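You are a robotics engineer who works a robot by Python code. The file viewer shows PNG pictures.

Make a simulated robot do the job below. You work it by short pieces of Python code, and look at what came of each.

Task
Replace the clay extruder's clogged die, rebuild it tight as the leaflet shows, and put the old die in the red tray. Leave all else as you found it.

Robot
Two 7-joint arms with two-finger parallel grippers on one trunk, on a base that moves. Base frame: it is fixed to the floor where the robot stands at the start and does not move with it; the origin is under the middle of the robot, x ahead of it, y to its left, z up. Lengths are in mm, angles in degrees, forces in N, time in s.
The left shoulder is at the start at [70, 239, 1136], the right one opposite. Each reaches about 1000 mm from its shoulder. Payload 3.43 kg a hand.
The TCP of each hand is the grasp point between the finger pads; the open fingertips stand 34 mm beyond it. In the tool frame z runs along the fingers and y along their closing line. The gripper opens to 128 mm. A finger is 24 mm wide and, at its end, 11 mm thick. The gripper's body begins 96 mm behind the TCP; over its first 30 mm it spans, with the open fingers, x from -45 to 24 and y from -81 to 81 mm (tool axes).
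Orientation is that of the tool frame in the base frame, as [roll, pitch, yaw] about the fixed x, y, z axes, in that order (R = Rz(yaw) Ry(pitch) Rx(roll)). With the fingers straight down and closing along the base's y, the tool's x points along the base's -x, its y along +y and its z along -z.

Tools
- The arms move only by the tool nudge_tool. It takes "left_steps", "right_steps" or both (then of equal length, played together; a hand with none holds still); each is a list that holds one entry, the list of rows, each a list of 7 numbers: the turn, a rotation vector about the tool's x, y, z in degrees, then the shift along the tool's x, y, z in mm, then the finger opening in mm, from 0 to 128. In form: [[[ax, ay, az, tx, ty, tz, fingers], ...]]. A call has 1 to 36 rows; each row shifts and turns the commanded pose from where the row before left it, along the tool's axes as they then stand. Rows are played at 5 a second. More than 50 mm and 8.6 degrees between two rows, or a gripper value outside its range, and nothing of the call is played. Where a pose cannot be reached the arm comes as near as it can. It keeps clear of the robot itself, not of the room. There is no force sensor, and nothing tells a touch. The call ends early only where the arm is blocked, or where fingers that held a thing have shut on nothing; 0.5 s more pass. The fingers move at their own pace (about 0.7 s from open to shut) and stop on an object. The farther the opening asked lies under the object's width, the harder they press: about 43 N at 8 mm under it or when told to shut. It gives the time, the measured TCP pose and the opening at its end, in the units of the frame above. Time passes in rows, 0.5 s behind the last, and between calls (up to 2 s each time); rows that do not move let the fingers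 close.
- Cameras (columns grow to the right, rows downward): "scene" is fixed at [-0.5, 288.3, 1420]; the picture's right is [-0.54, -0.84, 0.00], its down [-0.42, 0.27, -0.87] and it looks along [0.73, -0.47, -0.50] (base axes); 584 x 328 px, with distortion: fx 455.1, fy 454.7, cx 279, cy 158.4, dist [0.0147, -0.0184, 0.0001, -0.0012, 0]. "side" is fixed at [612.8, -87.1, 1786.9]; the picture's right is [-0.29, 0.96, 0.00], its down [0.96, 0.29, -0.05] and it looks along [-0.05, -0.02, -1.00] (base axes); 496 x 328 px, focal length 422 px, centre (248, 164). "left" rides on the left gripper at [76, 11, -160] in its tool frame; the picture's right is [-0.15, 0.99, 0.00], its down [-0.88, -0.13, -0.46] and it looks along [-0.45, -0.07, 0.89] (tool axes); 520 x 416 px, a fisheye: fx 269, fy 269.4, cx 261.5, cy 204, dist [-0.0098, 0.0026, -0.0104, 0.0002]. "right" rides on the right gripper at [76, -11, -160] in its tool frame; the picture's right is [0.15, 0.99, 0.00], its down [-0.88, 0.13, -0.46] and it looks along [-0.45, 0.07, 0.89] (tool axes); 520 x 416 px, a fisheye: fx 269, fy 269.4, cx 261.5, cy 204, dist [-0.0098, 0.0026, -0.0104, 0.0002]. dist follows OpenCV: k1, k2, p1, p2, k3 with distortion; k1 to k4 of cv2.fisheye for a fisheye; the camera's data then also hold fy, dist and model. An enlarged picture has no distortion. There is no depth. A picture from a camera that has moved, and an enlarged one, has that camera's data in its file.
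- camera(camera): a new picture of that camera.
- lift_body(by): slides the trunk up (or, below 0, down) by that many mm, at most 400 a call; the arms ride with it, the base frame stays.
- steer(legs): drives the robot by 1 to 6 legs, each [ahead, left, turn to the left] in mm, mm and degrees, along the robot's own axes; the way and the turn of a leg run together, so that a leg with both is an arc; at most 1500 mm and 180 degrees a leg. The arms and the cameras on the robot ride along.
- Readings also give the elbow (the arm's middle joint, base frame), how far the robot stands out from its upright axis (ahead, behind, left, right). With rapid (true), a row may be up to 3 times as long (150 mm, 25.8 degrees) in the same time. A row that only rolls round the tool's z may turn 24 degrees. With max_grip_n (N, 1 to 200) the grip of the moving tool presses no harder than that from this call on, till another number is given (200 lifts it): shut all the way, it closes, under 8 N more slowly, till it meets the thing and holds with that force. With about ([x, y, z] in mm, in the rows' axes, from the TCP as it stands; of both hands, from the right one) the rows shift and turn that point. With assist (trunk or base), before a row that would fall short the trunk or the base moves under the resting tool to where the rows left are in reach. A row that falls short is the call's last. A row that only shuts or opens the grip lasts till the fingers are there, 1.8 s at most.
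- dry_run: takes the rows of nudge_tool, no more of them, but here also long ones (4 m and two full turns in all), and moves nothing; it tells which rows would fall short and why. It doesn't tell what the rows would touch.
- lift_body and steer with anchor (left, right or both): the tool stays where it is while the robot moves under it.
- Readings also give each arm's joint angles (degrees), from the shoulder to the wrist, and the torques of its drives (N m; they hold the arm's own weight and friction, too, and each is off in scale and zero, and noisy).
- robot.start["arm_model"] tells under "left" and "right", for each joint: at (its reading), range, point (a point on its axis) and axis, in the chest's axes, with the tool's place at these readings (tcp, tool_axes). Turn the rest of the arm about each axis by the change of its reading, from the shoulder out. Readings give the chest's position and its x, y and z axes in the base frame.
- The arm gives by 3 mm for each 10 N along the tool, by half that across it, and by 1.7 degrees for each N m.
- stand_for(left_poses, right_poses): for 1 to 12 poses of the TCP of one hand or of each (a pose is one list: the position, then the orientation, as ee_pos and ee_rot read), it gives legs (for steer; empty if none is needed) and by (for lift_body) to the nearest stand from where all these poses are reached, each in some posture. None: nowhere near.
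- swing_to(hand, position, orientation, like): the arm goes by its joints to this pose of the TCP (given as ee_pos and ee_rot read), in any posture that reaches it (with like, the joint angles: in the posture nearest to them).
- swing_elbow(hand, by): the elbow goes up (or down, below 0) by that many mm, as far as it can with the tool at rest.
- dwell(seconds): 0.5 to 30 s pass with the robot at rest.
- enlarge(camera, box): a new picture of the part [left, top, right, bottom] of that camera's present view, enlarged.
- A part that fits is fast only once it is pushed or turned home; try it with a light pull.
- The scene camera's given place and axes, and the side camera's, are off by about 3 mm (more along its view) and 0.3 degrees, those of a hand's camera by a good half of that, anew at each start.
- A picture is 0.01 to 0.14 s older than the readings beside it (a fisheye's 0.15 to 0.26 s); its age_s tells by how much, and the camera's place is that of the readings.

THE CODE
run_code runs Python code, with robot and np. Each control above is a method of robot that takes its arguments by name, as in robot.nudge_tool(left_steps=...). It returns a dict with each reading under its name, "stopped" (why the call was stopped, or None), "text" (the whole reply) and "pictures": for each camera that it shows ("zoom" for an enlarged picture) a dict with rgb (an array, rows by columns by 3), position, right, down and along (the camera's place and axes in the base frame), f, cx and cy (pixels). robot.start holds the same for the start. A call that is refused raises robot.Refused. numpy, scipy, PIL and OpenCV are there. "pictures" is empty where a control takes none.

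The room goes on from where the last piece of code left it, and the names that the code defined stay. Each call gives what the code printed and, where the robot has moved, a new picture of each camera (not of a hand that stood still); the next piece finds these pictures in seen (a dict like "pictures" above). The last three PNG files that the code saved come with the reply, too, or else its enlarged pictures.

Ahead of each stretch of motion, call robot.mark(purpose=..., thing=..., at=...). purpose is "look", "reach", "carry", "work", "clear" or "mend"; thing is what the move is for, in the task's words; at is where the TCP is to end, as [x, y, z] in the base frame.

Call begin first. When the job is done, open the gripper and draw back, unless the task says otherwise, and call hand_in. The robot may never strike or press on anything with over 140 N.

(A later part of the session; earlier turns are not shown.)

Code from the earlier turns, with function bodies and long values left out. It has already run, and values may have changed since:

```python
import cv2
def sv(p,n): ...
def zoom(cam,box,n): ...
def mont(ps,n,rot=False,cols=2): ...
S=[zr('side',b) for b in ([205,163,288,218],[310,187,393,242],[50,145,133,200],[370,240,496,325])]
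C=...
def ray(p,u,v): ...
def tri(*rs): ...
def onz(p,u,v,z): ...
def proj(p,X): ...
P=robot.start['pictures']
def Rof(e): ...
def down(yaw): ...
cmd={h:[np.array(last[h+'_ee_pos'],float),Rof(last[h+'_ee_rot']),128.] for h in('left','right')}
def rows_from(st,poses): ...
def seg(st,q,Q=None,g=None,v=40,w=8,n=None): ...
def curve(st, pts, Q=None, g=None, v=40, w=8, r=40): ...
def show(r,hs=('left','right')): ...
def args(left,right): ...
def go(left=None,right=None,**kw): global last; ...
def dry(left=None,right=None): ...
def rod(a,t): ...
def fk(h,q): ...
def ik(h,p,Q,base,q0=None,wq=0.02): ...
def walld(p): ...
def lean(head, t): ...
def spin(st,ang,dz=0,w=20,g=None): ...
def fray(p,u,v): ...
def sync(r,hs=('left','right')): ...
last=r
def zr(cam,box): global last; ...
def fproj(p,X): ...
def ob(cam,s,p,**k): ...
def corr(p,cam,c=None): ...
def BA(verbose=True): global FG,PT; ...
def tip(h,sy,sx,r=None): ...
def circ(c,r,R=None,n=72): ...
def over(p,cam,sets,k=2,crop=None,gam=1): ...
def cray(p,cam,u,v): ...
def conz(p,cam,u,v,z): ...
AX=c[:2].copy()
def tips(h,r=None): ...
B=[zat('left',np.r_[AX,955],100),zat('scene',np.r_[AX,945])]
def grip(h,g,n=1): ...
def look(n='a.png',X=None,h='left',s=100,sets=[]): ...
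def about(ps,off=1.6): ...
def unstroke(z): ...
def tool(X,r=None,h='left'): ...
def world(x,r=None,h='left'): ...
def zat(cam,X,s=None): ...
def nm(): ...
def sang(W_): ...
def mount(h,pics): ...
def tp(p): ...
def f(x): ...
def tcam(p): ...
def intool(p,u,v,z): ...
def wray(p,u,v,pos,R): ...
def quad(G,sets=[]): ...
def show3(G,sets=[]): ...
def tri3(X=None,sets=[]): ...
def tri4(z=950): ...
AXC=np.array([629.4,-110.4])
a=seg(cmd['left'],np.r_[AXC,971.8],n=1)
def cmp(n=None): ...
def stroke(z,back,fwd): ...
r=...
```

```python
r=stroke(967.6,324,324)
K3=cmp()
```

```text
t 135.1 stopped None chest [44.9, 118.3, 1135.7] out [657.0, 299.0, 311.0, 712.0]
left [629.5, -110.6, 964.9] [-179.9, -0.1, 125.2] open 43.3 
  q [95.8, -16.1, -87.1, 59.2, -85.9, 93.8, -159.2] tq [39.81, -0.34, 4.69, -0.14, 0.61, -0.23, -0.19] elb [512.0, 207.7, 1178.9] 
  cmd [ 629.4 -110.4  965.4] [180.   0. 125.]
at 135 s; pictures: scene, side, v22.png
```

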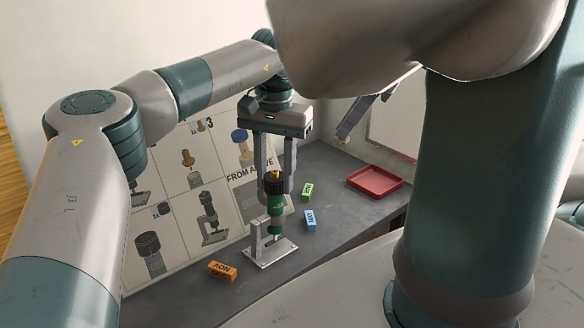

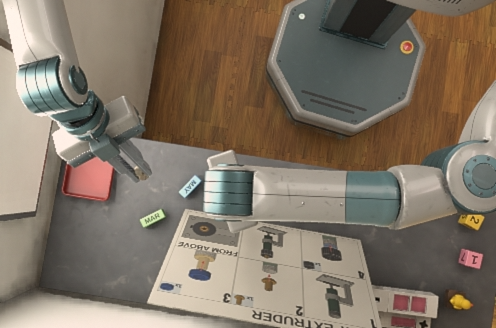

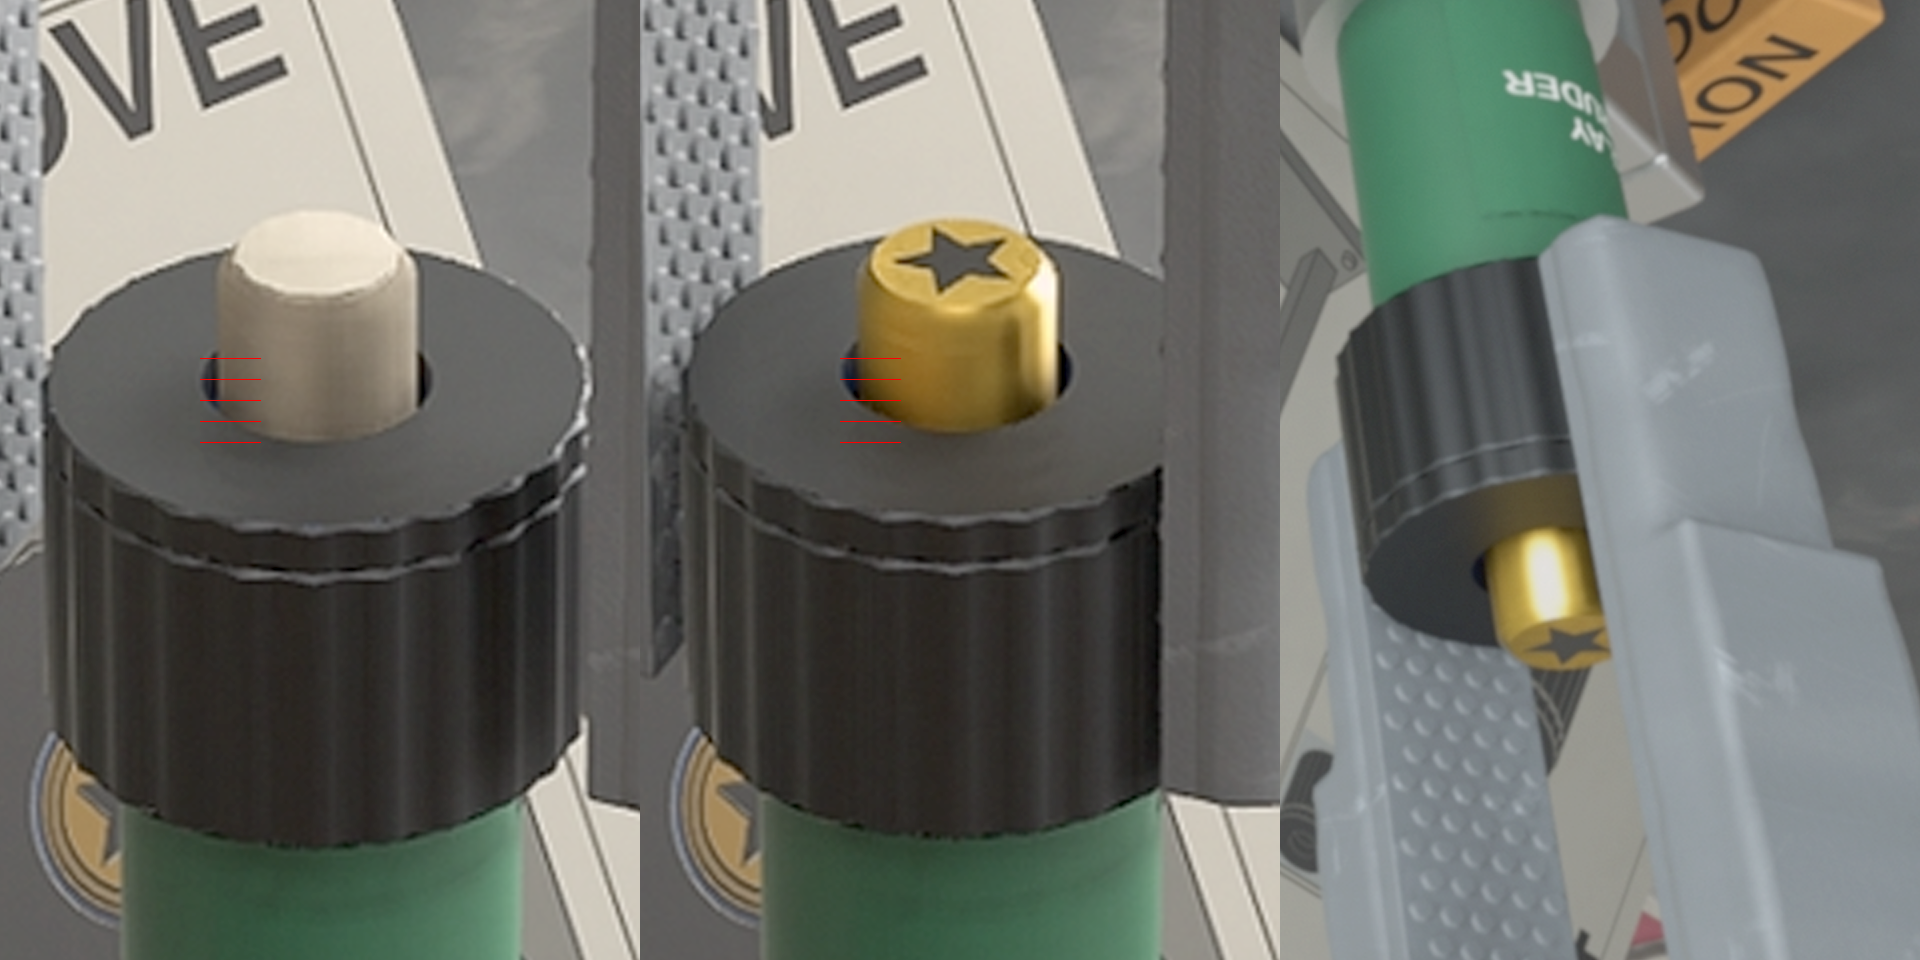

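```python
r=stroke(966.2,235,125)
Z0=zat('left',np.r_[AX,960],110)
tot=125
while r['left_joint torques'][6]>-0.7 and tot<185 and not r['stopped']:
    r=go(left=spin(cmd['left'],-12,-.07,w=6.1));tot+=12
print(tot)
Z1=zat('left',np.r_[AX,960],110)
K4=cmp();mont([over(z,'left',[],2,[20,20,500,500],gam=.6) for z in(Z0,Z1)],nm())
```

```text
t 140.2 stopped None chest [45.0, 118.2, 1135.7] out [657.0, 299.0, 310.0, 712.0]
left [630.7, -110.0, 964.1] [-179.9, -0.1, -124.8] open 42.6 
  q [97.3, -15.8, -89.6, 59.7, -83.3, 91.8, -49.1] tq [40.54, 0.04, 4.54, 0.59, 0.56, -0.4, -0.18] elb [509.4, 212.8, 1187.1] 
  cmd [ 629.4 -110.4  965.2] [ 180.    0. -125.]
t 141.1 stopped None chest [44.9, 118.2, 1135.7] out [652.0, 299.0, 310.0, 712.0]
left [630.8, -110.0, 964.1] [-179.9, -0.2, -137.1] open 42.6 
  q [97.1, -15.8, -89.3, 59.6, -83.7, 92.0, -61.5] tq [39.84, 0.05, 4.42, 0.81, 0.53, -0.51, -0.04] elb [511.6, 211.7, 1185.3] 
  cmd [ 629.4 -110.4  965.1] [ 180.    0. -137.]
t 142.1 stopped None chest [44.9, 118.2, 1135.7] out [644.0, 299.0, 310.0, 712.0]
left [630.9, -110.1, 964.0] [-179.9, 0.0, -149.1] open 42.6 
  q [96.9, -15.9, -89.0, 59.5, -84.0, 92.3, -73.5] tq [39.82, -0.44, 4.44, -0.16, 0.61, 0.03, -0.1] elb [510.5, 210.0, 1186.4] 
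  cmd [ 629.4 -110.4  965. ] [ 180.    0. -149.]
t 143.1 stopped None chest [44.9, 118.2, 1135.7] out [638.0, 299.0, 310.0, 712.0]
left [630.9, -110.2, 963.9] [-179.9, 0.0, -160.9] open 42.6 
  q [96.8, -15.9, -88.7, 59.5, -84.3, 92.5, -85.2] tq [40.15, 0.07, 4.44, 0.8, 0.44, -0.34, -0.07] elb [508.1, 209.7, 1183.6] 
  cmd [ 629.4 -110.4  964.9] [ 180.    0. -161.]
t 144.0 stopped None chest [44.9, 118.2, 1135.7] out [637.0, 299.0, 310.0, 712.0]
left [630.9, -110.3, 963.9] [-179.9, 0.0, -172.6] open 42.5 
  q [96.6, -15.9, -88.5, 59.5, -84.5, 92.6, -97.0] tq [39.84, -0.4, 4.75, -0.32, 0.69, -0.1, -0.46] elb [510.1, 210.4, 1181.7] 
  cmd [ 629.4 -110.4  964.9] [ 180.    0. -173.]
t 145.0 stopped None chest [44.6, 118.4, 1135.7] out [637.0, 299.0, 311.0, 712.0]
left [630.3, -108.9, 965.6] [-179.8, -0.1, 175.8] open 42.0 
  q [96.5, -16.0, -88.2, 59.3, -84.7, 92.9, -108.6] tq [40.52, 0.23, 4.65, 0.6, 0.0, -0.75, -0.52] elb [508.6, 209.8, 1183.5] 
  cmd [ 629.4 -110.4  964.8] [-180.    0.  175.]
185
at 145 s; pictures: scene, left, side, v23.png, v24.png
```

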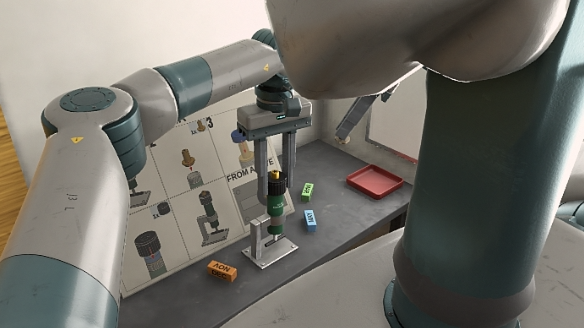

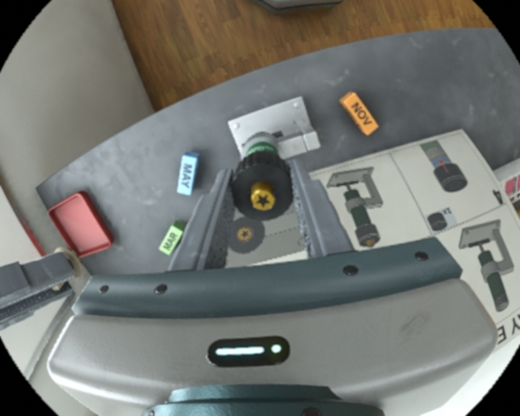

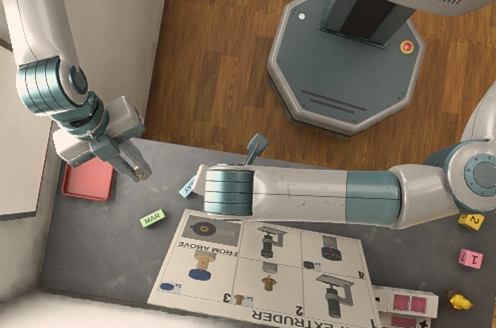

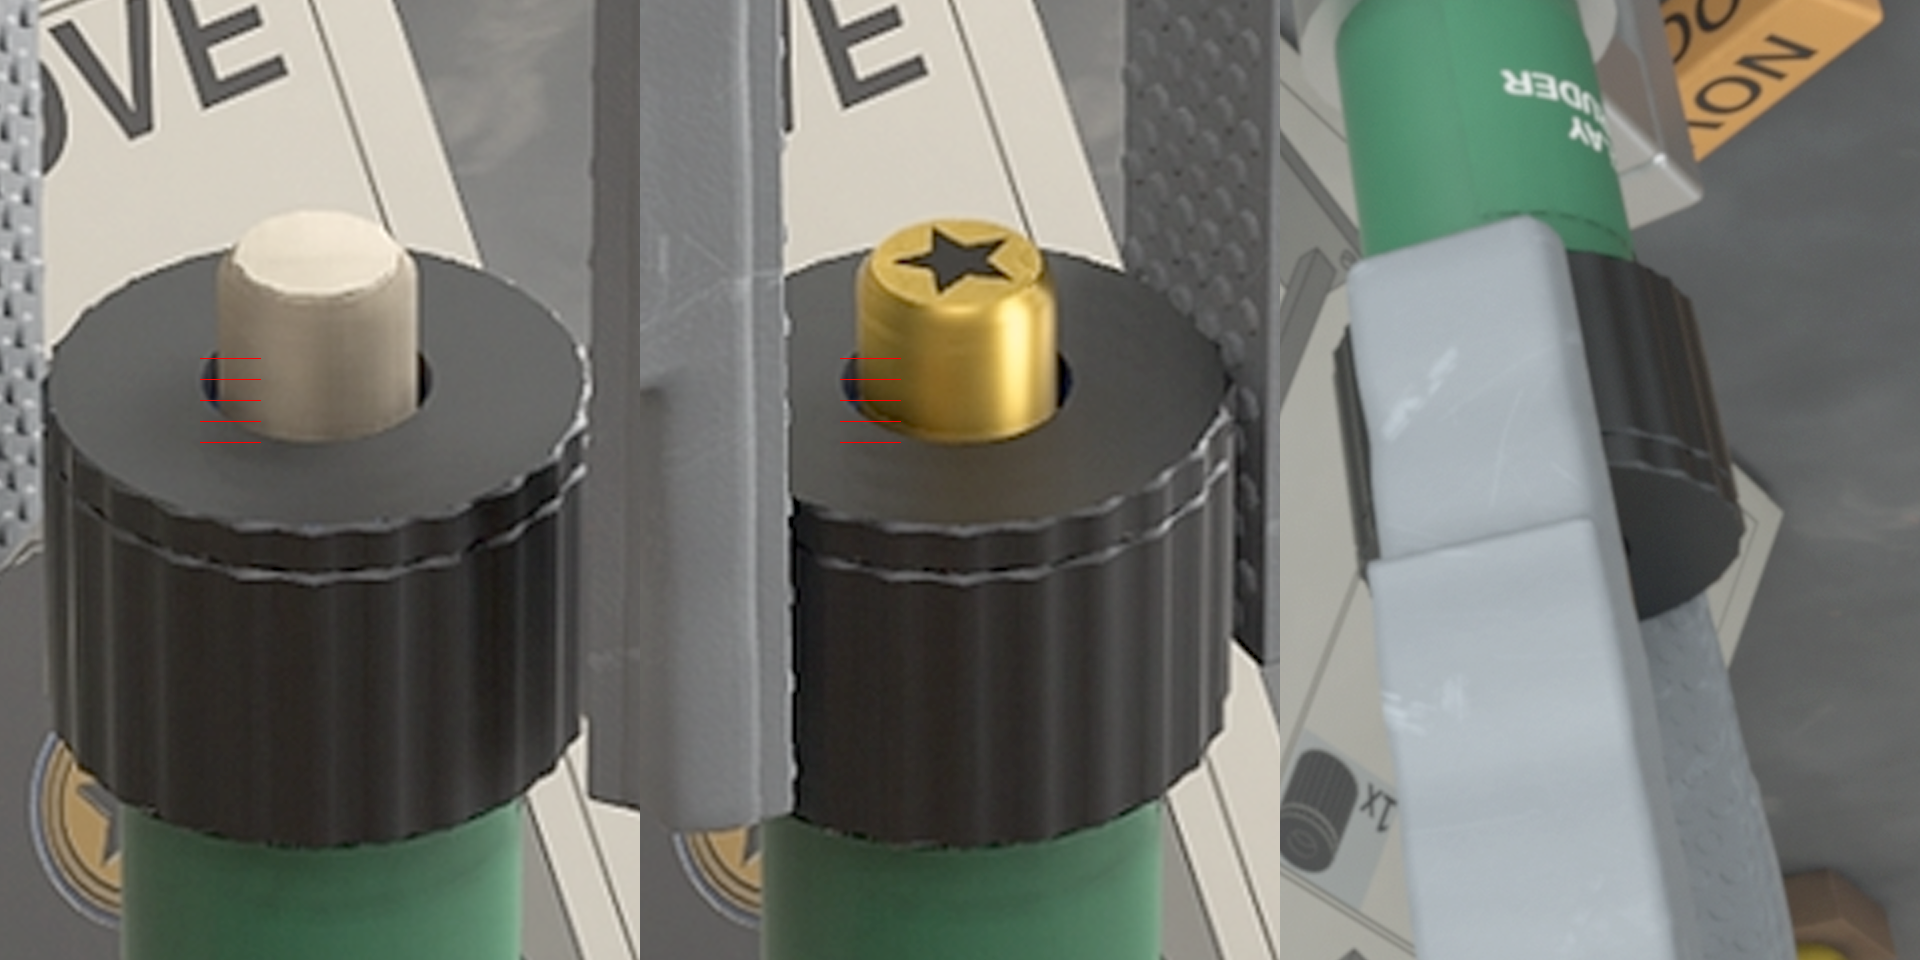

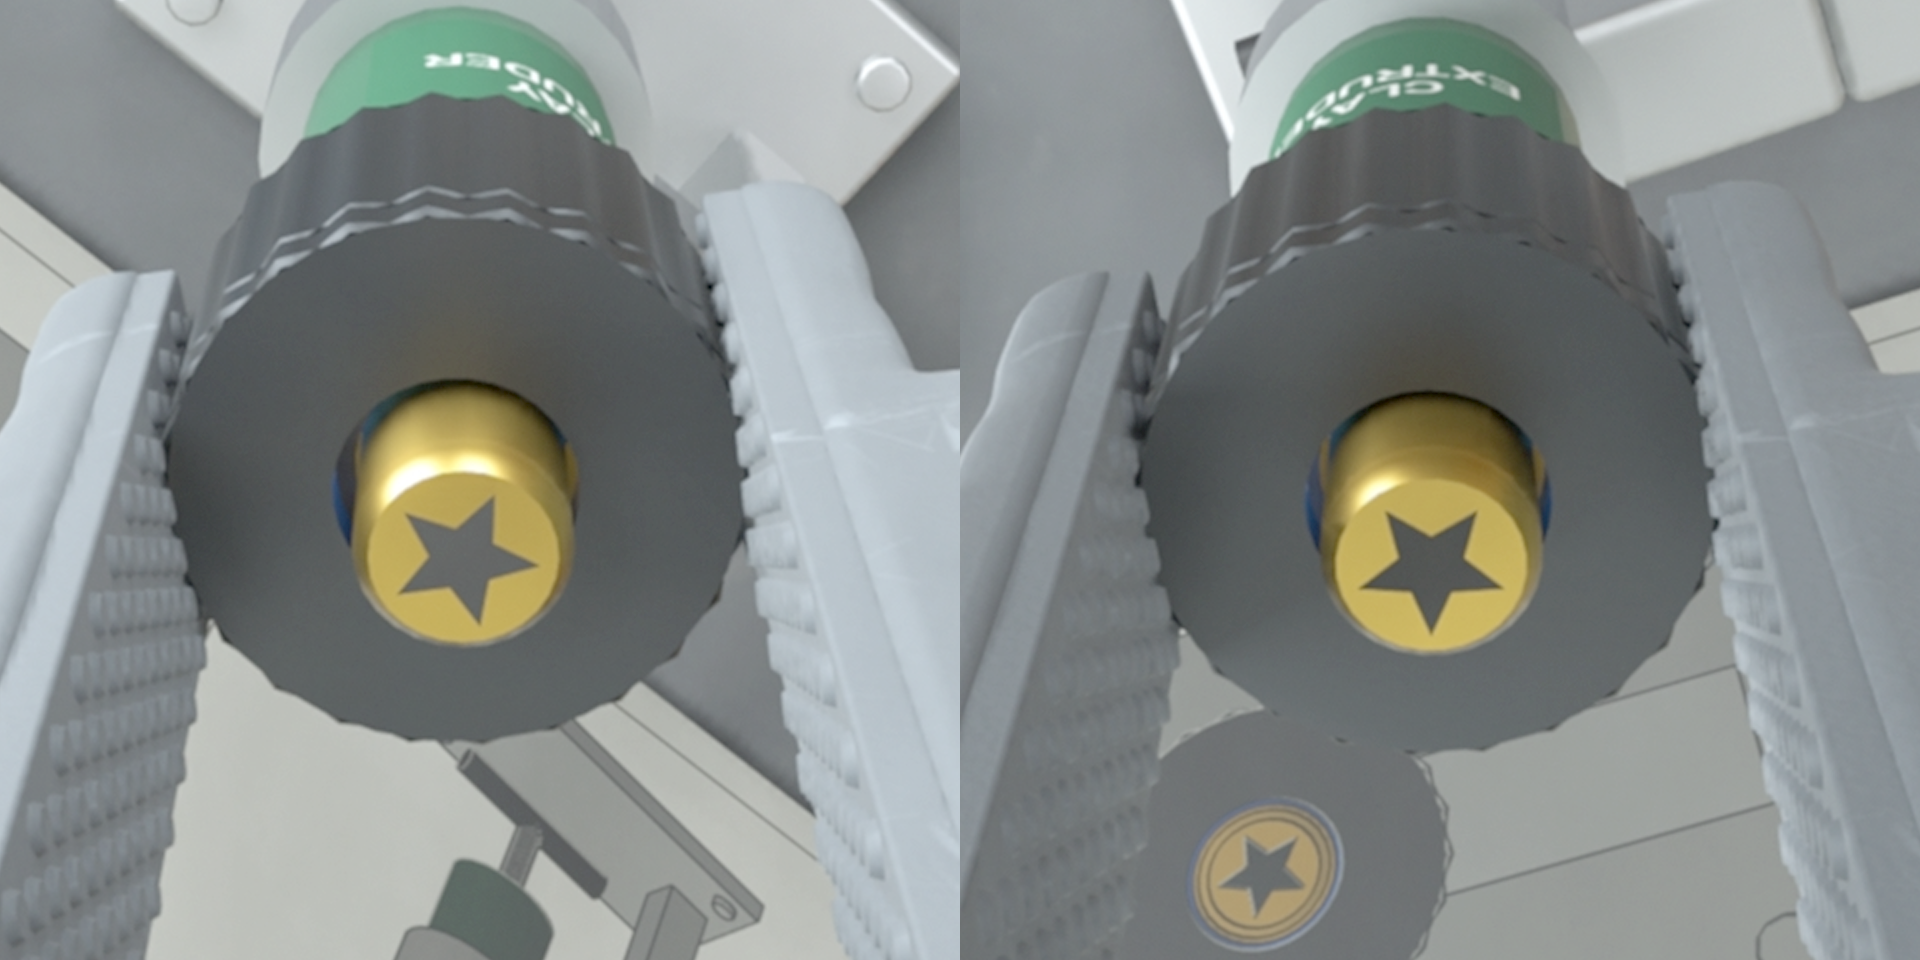

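```python
r=go(left=spin(cmd['left'],-10,0,w=5.1))
Z2=zat('left',np.r_[AX,960],110);s5=zat('scene',np.r_[AX,945])
mont([over(x,'scene',[],8,[215,150,375,215],gam=.55) for x in (B[1],K4[0],s5)],nm(),cols=1)
mont([over(z,'left',[],2,[20,20,500,500],gam=.6) for z in(Z1,Z2)],nm())
```

```text
t 146.0 stopped None chest [44.6, 118.5, 1135.7] out [639.0, 299.0, 311.0, 712.0]
left [630.4, -110.2, 965.1] [-179.9, -0.3, 166.8] open 42.0 
  q [96.3, -16.2, -88.1, 58.8, -84.8, 93.2, -117.9] tq [40.87, -0.29, 4.81, 1.06, 0.34, -0.55, -1.31] elb [507.6, 207.6, 1178.5] 
  cmd [ 629.4 -110.4  964.8] [180.   0. 165.]
at 146 s; pictures: scene, left, side, v25.png, v26.png
```

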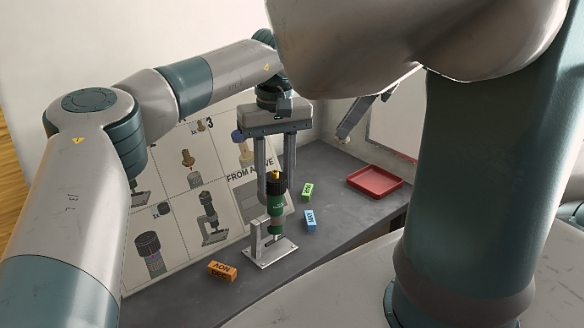

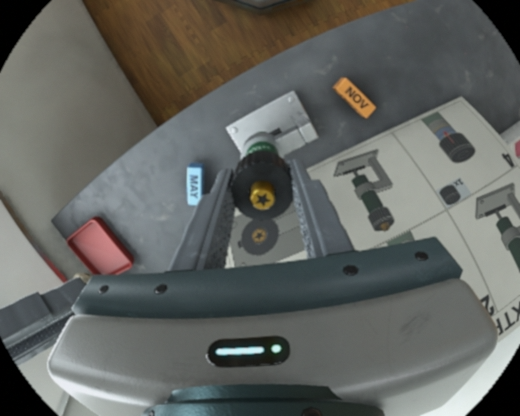

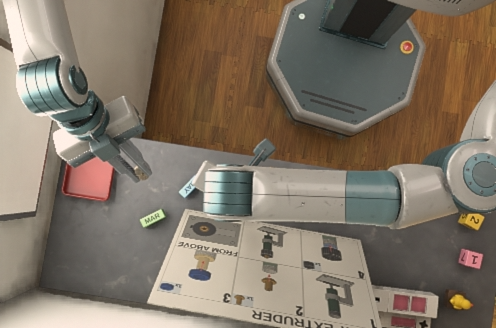

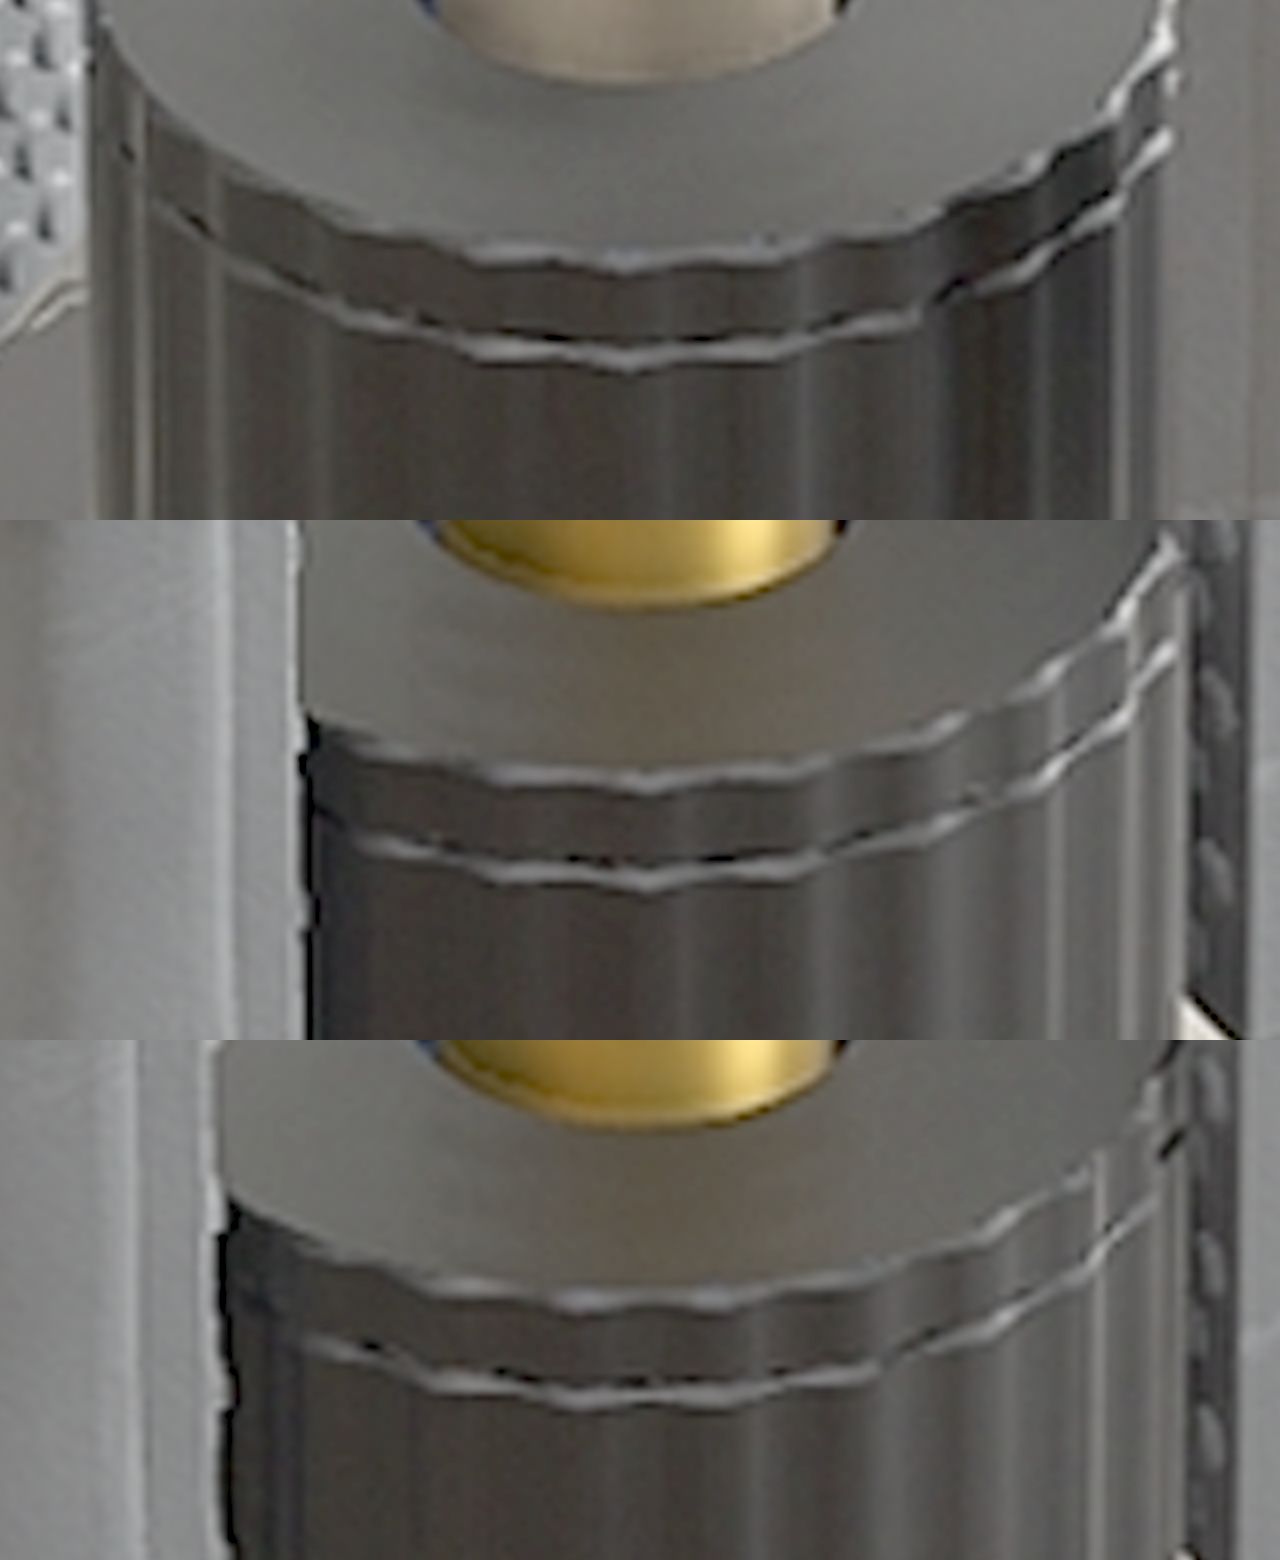

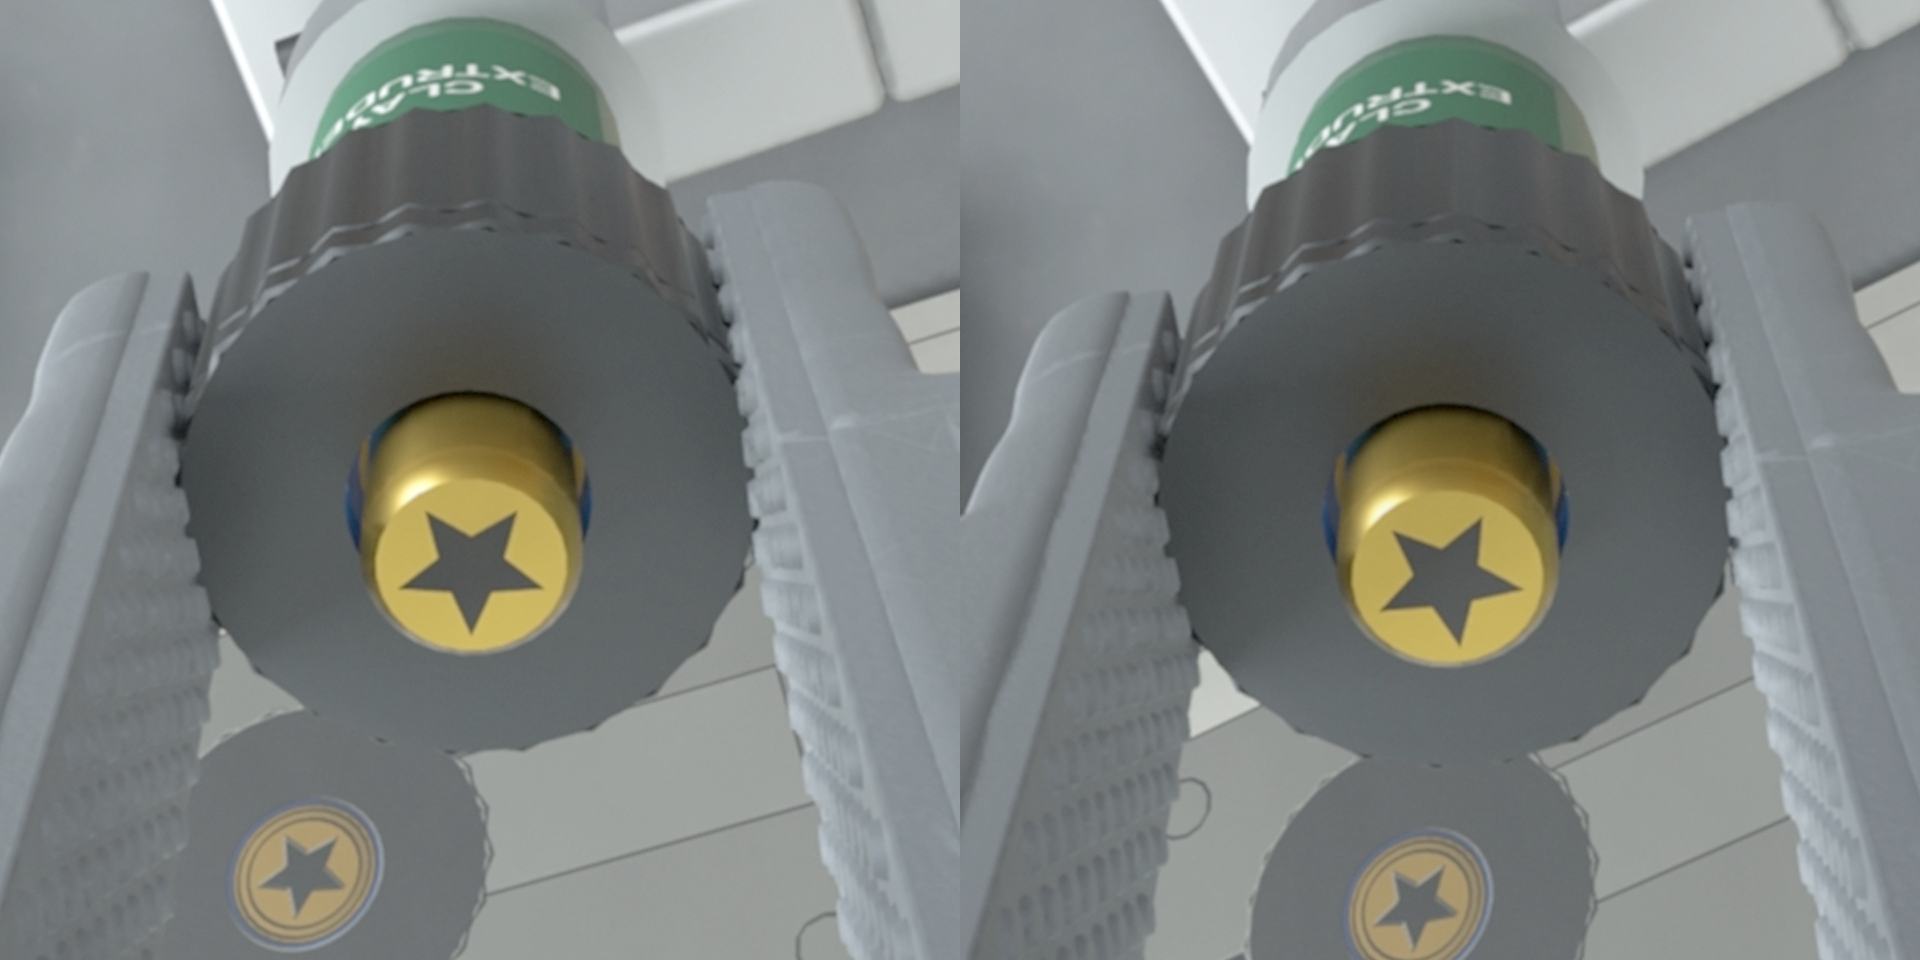

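```python
print('tray rim centre',tri(cray(S[2],'side',235,177),cray(C[3],'scene',294,140)))
for base in [(41,120,0,1135),(41,170,0,1135),(41,200,0,1135),(70,200,0,1135)]:
  for hd in (0,-15):
    q=last['right_joint angles'];out=[]
    q,e,pts=ik('right',cmd['right'][0],cmd['right'][1],base,q)
    for p,R,g in curve(cmd['right'],[[679,-438,900],[679,-438,828]],lean(hd,28)):
        q,e,pts=ik('right',p,R,base,q);out.append(round(walld(pts[3])))
    print(base,hd,q,round(e,1),out)
```

```text
tray rim centre (array([ 695.5, -452.8,  801.1]), [1.0, 1.0])
(41, 120, 0, 1135) 0 [-57.1 115.   26.   95.5  85.  -30.7  32.1] 0.0 [111, 108, 106, 104, 103, 104, 106, 109, 111]
(41, 120, 0, 1135) -15 [-58.5 116.6  27.9  98.3  71.7 -37.1  59.6] 0.0 [111, 109, 107, 105, 105, 106, 108, 111, 113, 115]
(41, 170, 0, 1135) 0 [-57.2 113.1  25.5  88.7  96.3 -30.2  16.9] 0.0 [153, 151, 149, 148, 148, 149, 151, 153, 155]
(41, 170, 0, 1135) -15 [-57.4 114.8  25.6  92.   79.9 -34.2  47.5] 0.0 [153, 151, 149, 149, 149, 150, 152, 155, 158, 159]
(41, 200, 0, 1135) 0 [-58.2 112.1  26.1  84.  103.3 -30.7   7.6] 0.0 [180, 178, 177, 176, 176, 177, 179, 181, 183]
(41, 200, 0, 1135) -15 [-57.1 114.2  24.2  87.8  86.2 -32.5  39.4] 0.0 [180, 178, 177, 176, 176, 177, 179, 182, 185, 187]
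(70, 200, 0, 1135) 0 [-54.7 106.6  26.4  89.2  95.2 -33.8  11.8] 0.0 [169, 167, 166, 165, 165, 166, 167, 168, 169]
(70, 200, 0, 1135) -15 [-55.  107.9  26.8  92.9  79.2 -37.2  41.5] 0.0 [169, 167, 166, 165, 165, 165, 166, 168, 170, 171]
at 146 s; pictures: none, as the robot has not moved
```

```python
robot.mark(purpose='clear',thing="extruder's cap",at=[570,20,1070])
r=go(left=grip('left',62))
r=go(left=curve(cmd['left'],[np.r_[AXC,1050],[570,20,1070]],None,90,v=38,r=35))
robot.mark(purpose='carry',thing="old die to the red tray",at=[680,-440,828])
r=robot.steer(legs=[[0,50,0]],anchor='right');last=r;show(r);sync(r)
Rp=curve(cmd['right'],[[680,-440,900],[680,-440,835]],lean(-15,28),v=36,w=7.5)
d=dry(right=Rp)
if not r['stopped'] and 'every row' in d['text']: r=go(right=Rp)
TD=np.array([691,-443,795.])
G5=[zat('scene',TD),zat('side',TD),zat('right',TD,130),zat('side',np.r_[AX,950])]
mont(G5,nm())
```

```text
t 146.6 stopped None chest [44.7, 118.2, 1135.7] out [637.0, 299.0, 310.0, 712.0]
left [629.3, -110.4, 963.8] [179.9, -0.1, 164.9] open 62.2 
  q [96.3, -16.0, -88.1, 59.5, -85.0, 93.0, -119.3] tq [40.23, 0.39, 4.48, -0.91, 0.25, -0.21, -0.16] elb [511.2, 210.0, 1180.4] 
  cmd [ 629.4 -110.4  964.8] [180.   0. 165.]
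t 149.0 stopped None chest [44.7, 118.8, 1136.2] out [632.0, 299.0, 307.0, 712.0]
left [570.6, 21.1, 1069.8] [180.0, 0.2, 164.8] open 91.3 
  q [104.5, 3.5, -81.9, 89.9, -75.7, 98.6, -106.8] tq [39.68, 1.29, 5.41, -1.93, 0.2, -0.22, -0.11] elb [525.2, 352.4, 1249.0] 
  cmd [ 570.   20. 1070.] [180.   0. 165.]
t 150.8 stopped None chest [43.5, 167.5, 1136.9] out [631.0, 299.0, 306.0, 718.0]
left [570.9, 67.7, 1068.8] [179.9, 0.2, 164.7] open 91.3 
  q [104.5, 3.5, -81.9, 89.8, -75.7, 98.6, -106.8] tq [39.83, 1.84, 5.63, -2.04, 0.16, -0.26, -0.12] elb [526.0, 403.8, 1250.9] 
  cmd [ 570.   20. 1070.] [180.   0. 165.]
right [639.3, -300.1, 1022.2] [179.7, 28.3, -135.0] open 14.8 
  q [-38.7, 109.6, 38.9, 99.1, 117.5, -60.8, -27.9] tq [15.35, 15.88, 10.1, -1.92, 0.07, 0.44, -0.03] elb [231.4, -470.3, 1244.5] 
  cmd [ 640. -300. 1020.] [ 180.   28. -135.]
every row is in reach
t 153.6 stopped None chest [43.7, 166.6, 1135.4] out [671.0, 299.0, 307.0, 701.0]
right [680.8, -441.2, 835.8] [-179.8, 28.0, 165.0] open 14.8 
  q [-54.3, 115.3, 23.2, 93.0, 80.3, -34.2, 47.9] tq [17.54, 11.12, 8.02, -2.87, -0.41, 0.3, -0.11] elb [283.2, -451.8, 1224.9] 
  cmd [ 680. -440.  835.] [180.  28. 165.]
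at 154 s; pictures: scene, right, left, side, v27.png
```

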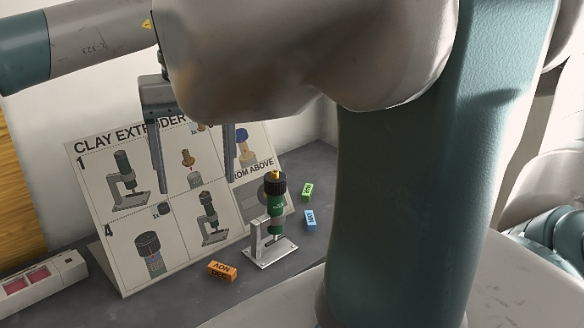

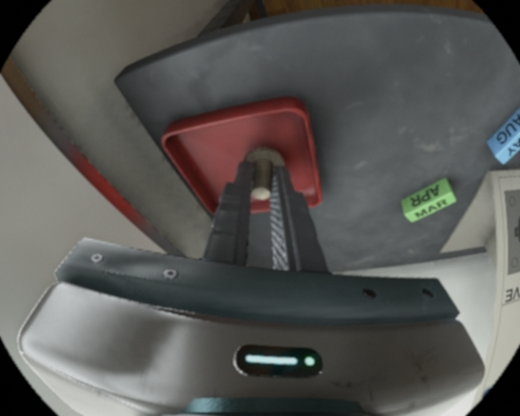

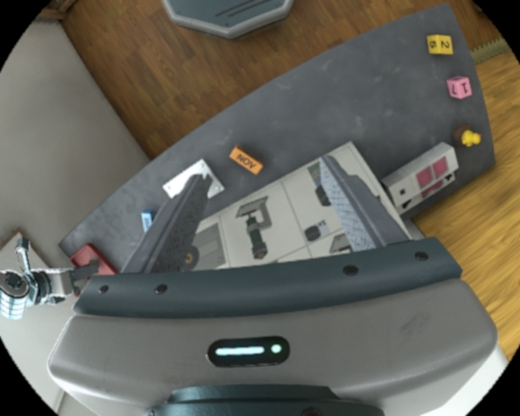

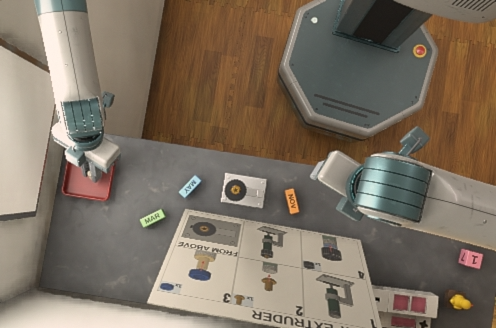

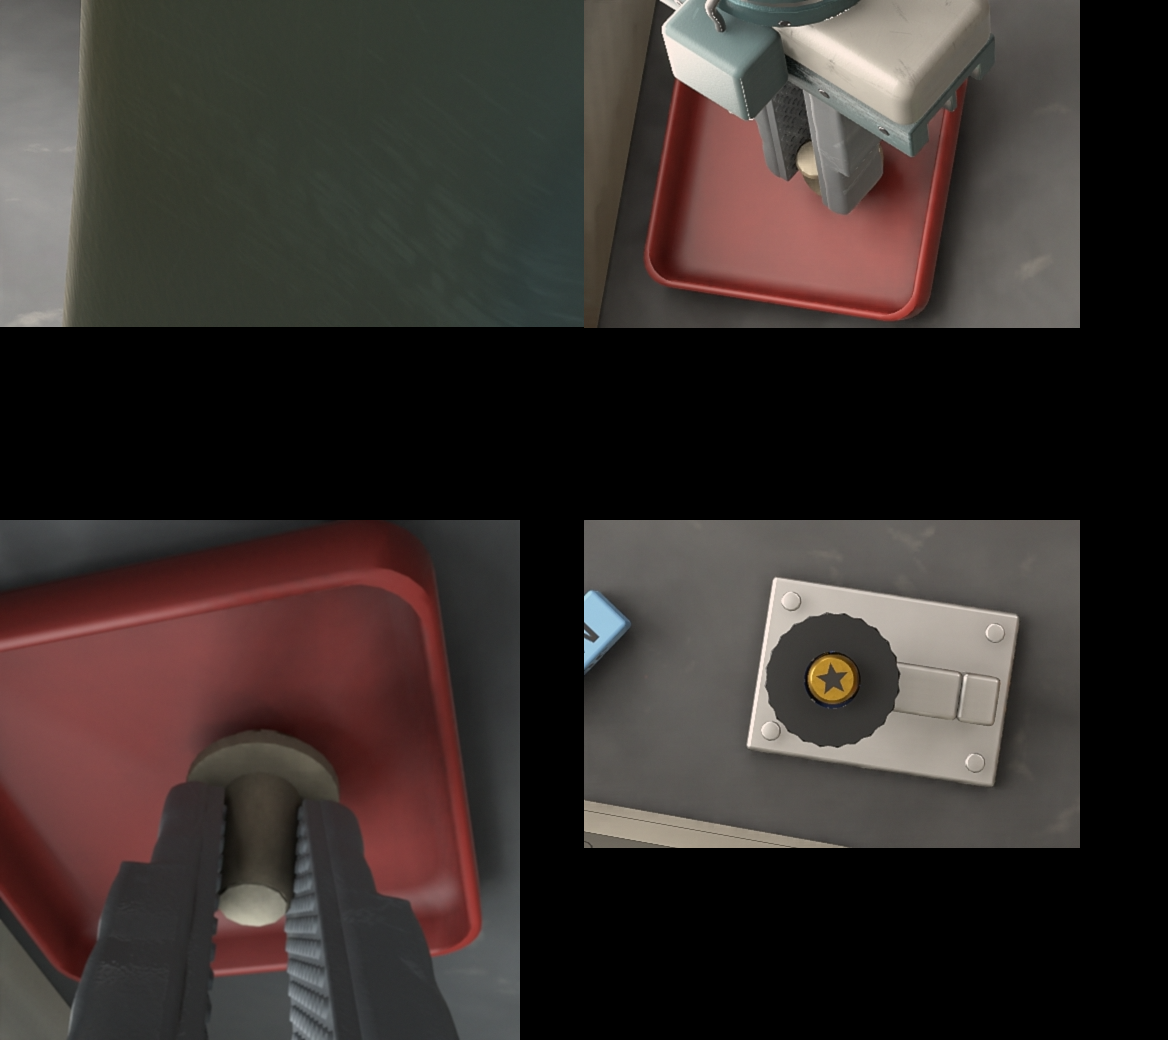

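```python
r=go(right=seg(cmd['right'],cmd['right'][0]-[0,0,8],n=3))
G6=[G5[2],zat('right',TD,130)];mont([over(g,'right',[],3,[130,130,400,400],gam=.7) for g in G6],nm())
```

```text
t 154.4 stopped None chest [43.8, 166.6, 1135.4] out [671.0, 299.0, 307.0, 700.0]
right [680.8, -440.3, 831.1] [-179.8, 28.3, 165.1] open 14.8 
  q [-55.1, 115.5, 23.2, 92.8, 79.5, -33.4, 48.7] tq [13.0, 10.89, 6.31, -1.53, 0.24, 0.16, -0.1] elb [287.4, -450.9, 1223.2] 
  cmd [ 680. -440.  827.] [180.  28. 165.]
at 154 s; pictures: scene, right, side, v28.png
```

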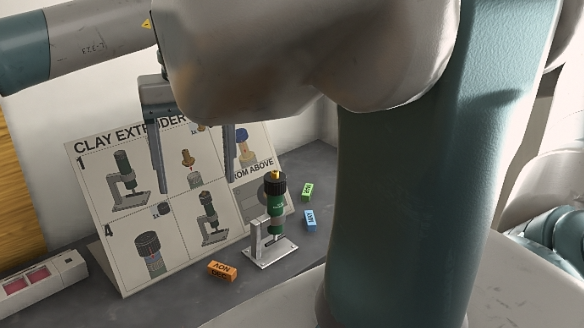

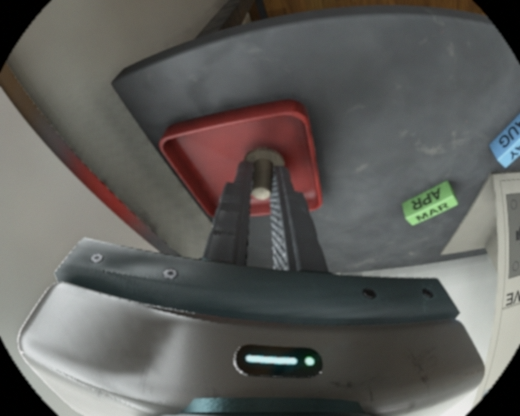

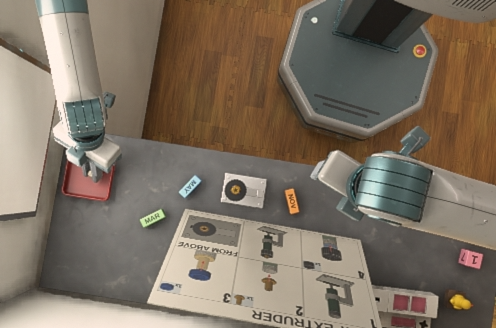

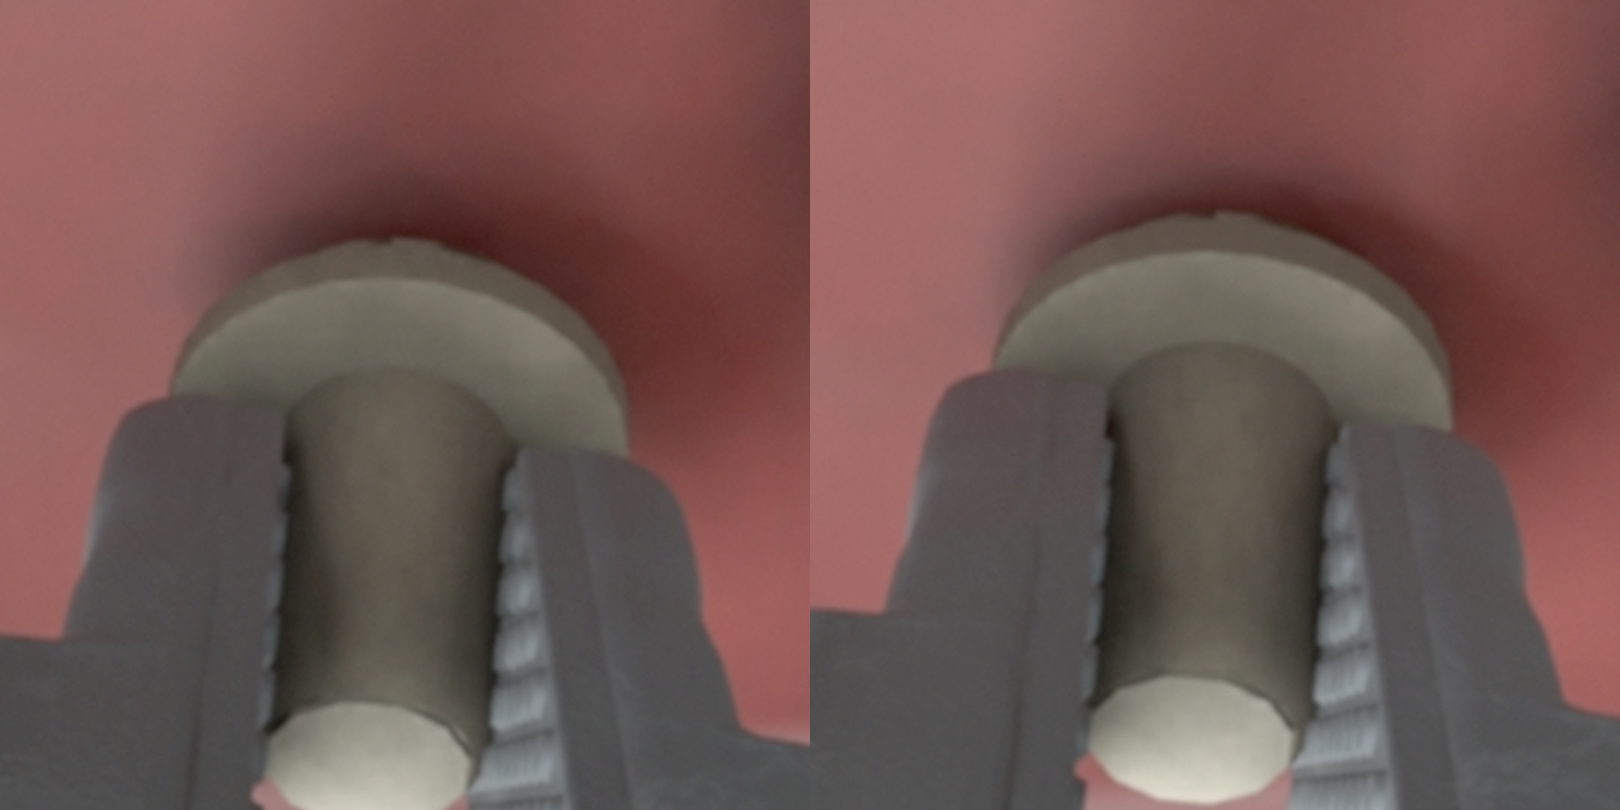

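```python
robot.mark(purpose='clear',thing="old die in the red tray",at=[610,-390,960])
a=seg(cmd['right'],cmd['right'][0]+[0,0,2.5],n=1);a+=[[a[0][0],a[0][1],40]]
b=curve(a[-1],[a[0][0]+[-12,3,55],[610,-390,960]],None,64,v=34,r=30)
r=go(right=a+b,max_grip_n=200)
G7=[zat('side',TD),zat('scene',np.r_[AX,900],190),zat('side',np.r_[AX,950]),zat('right',TD,130)]
mont(G7,nm())
now=robot.camera(camera='side')['pictures']['side'];mont([P['side'],now],nm())
s6=zat('scene',np.r_[AX,945]);mont([over(x,'scene',[],4,[215,50,375,290],gam=.7) for x in (B[1],s6)],nm())
```

```text
t 156.9 stopped None chest [44.0, 166.1, 1135.3] out [606.0, 299.0, 307.0, 732.0]
right [610.4, -388.3, 959.5] [-179.7, 28.3, 165.2] open 62.6 
  q [-24.3, 105.9, 17.2, 112.8, 77.9, -57.7, 51.0] tq [12.3, 18.49, 9.41, -1.66, -0.3, 0.27, -0.09] elb [188.8, -480.5, 1240.3] 
  cmd [ 610. -390.  960.] [180.  28. 165.]
at 157 s; pictures: scene, right, side, v29.png, v30.png, v31.png
```

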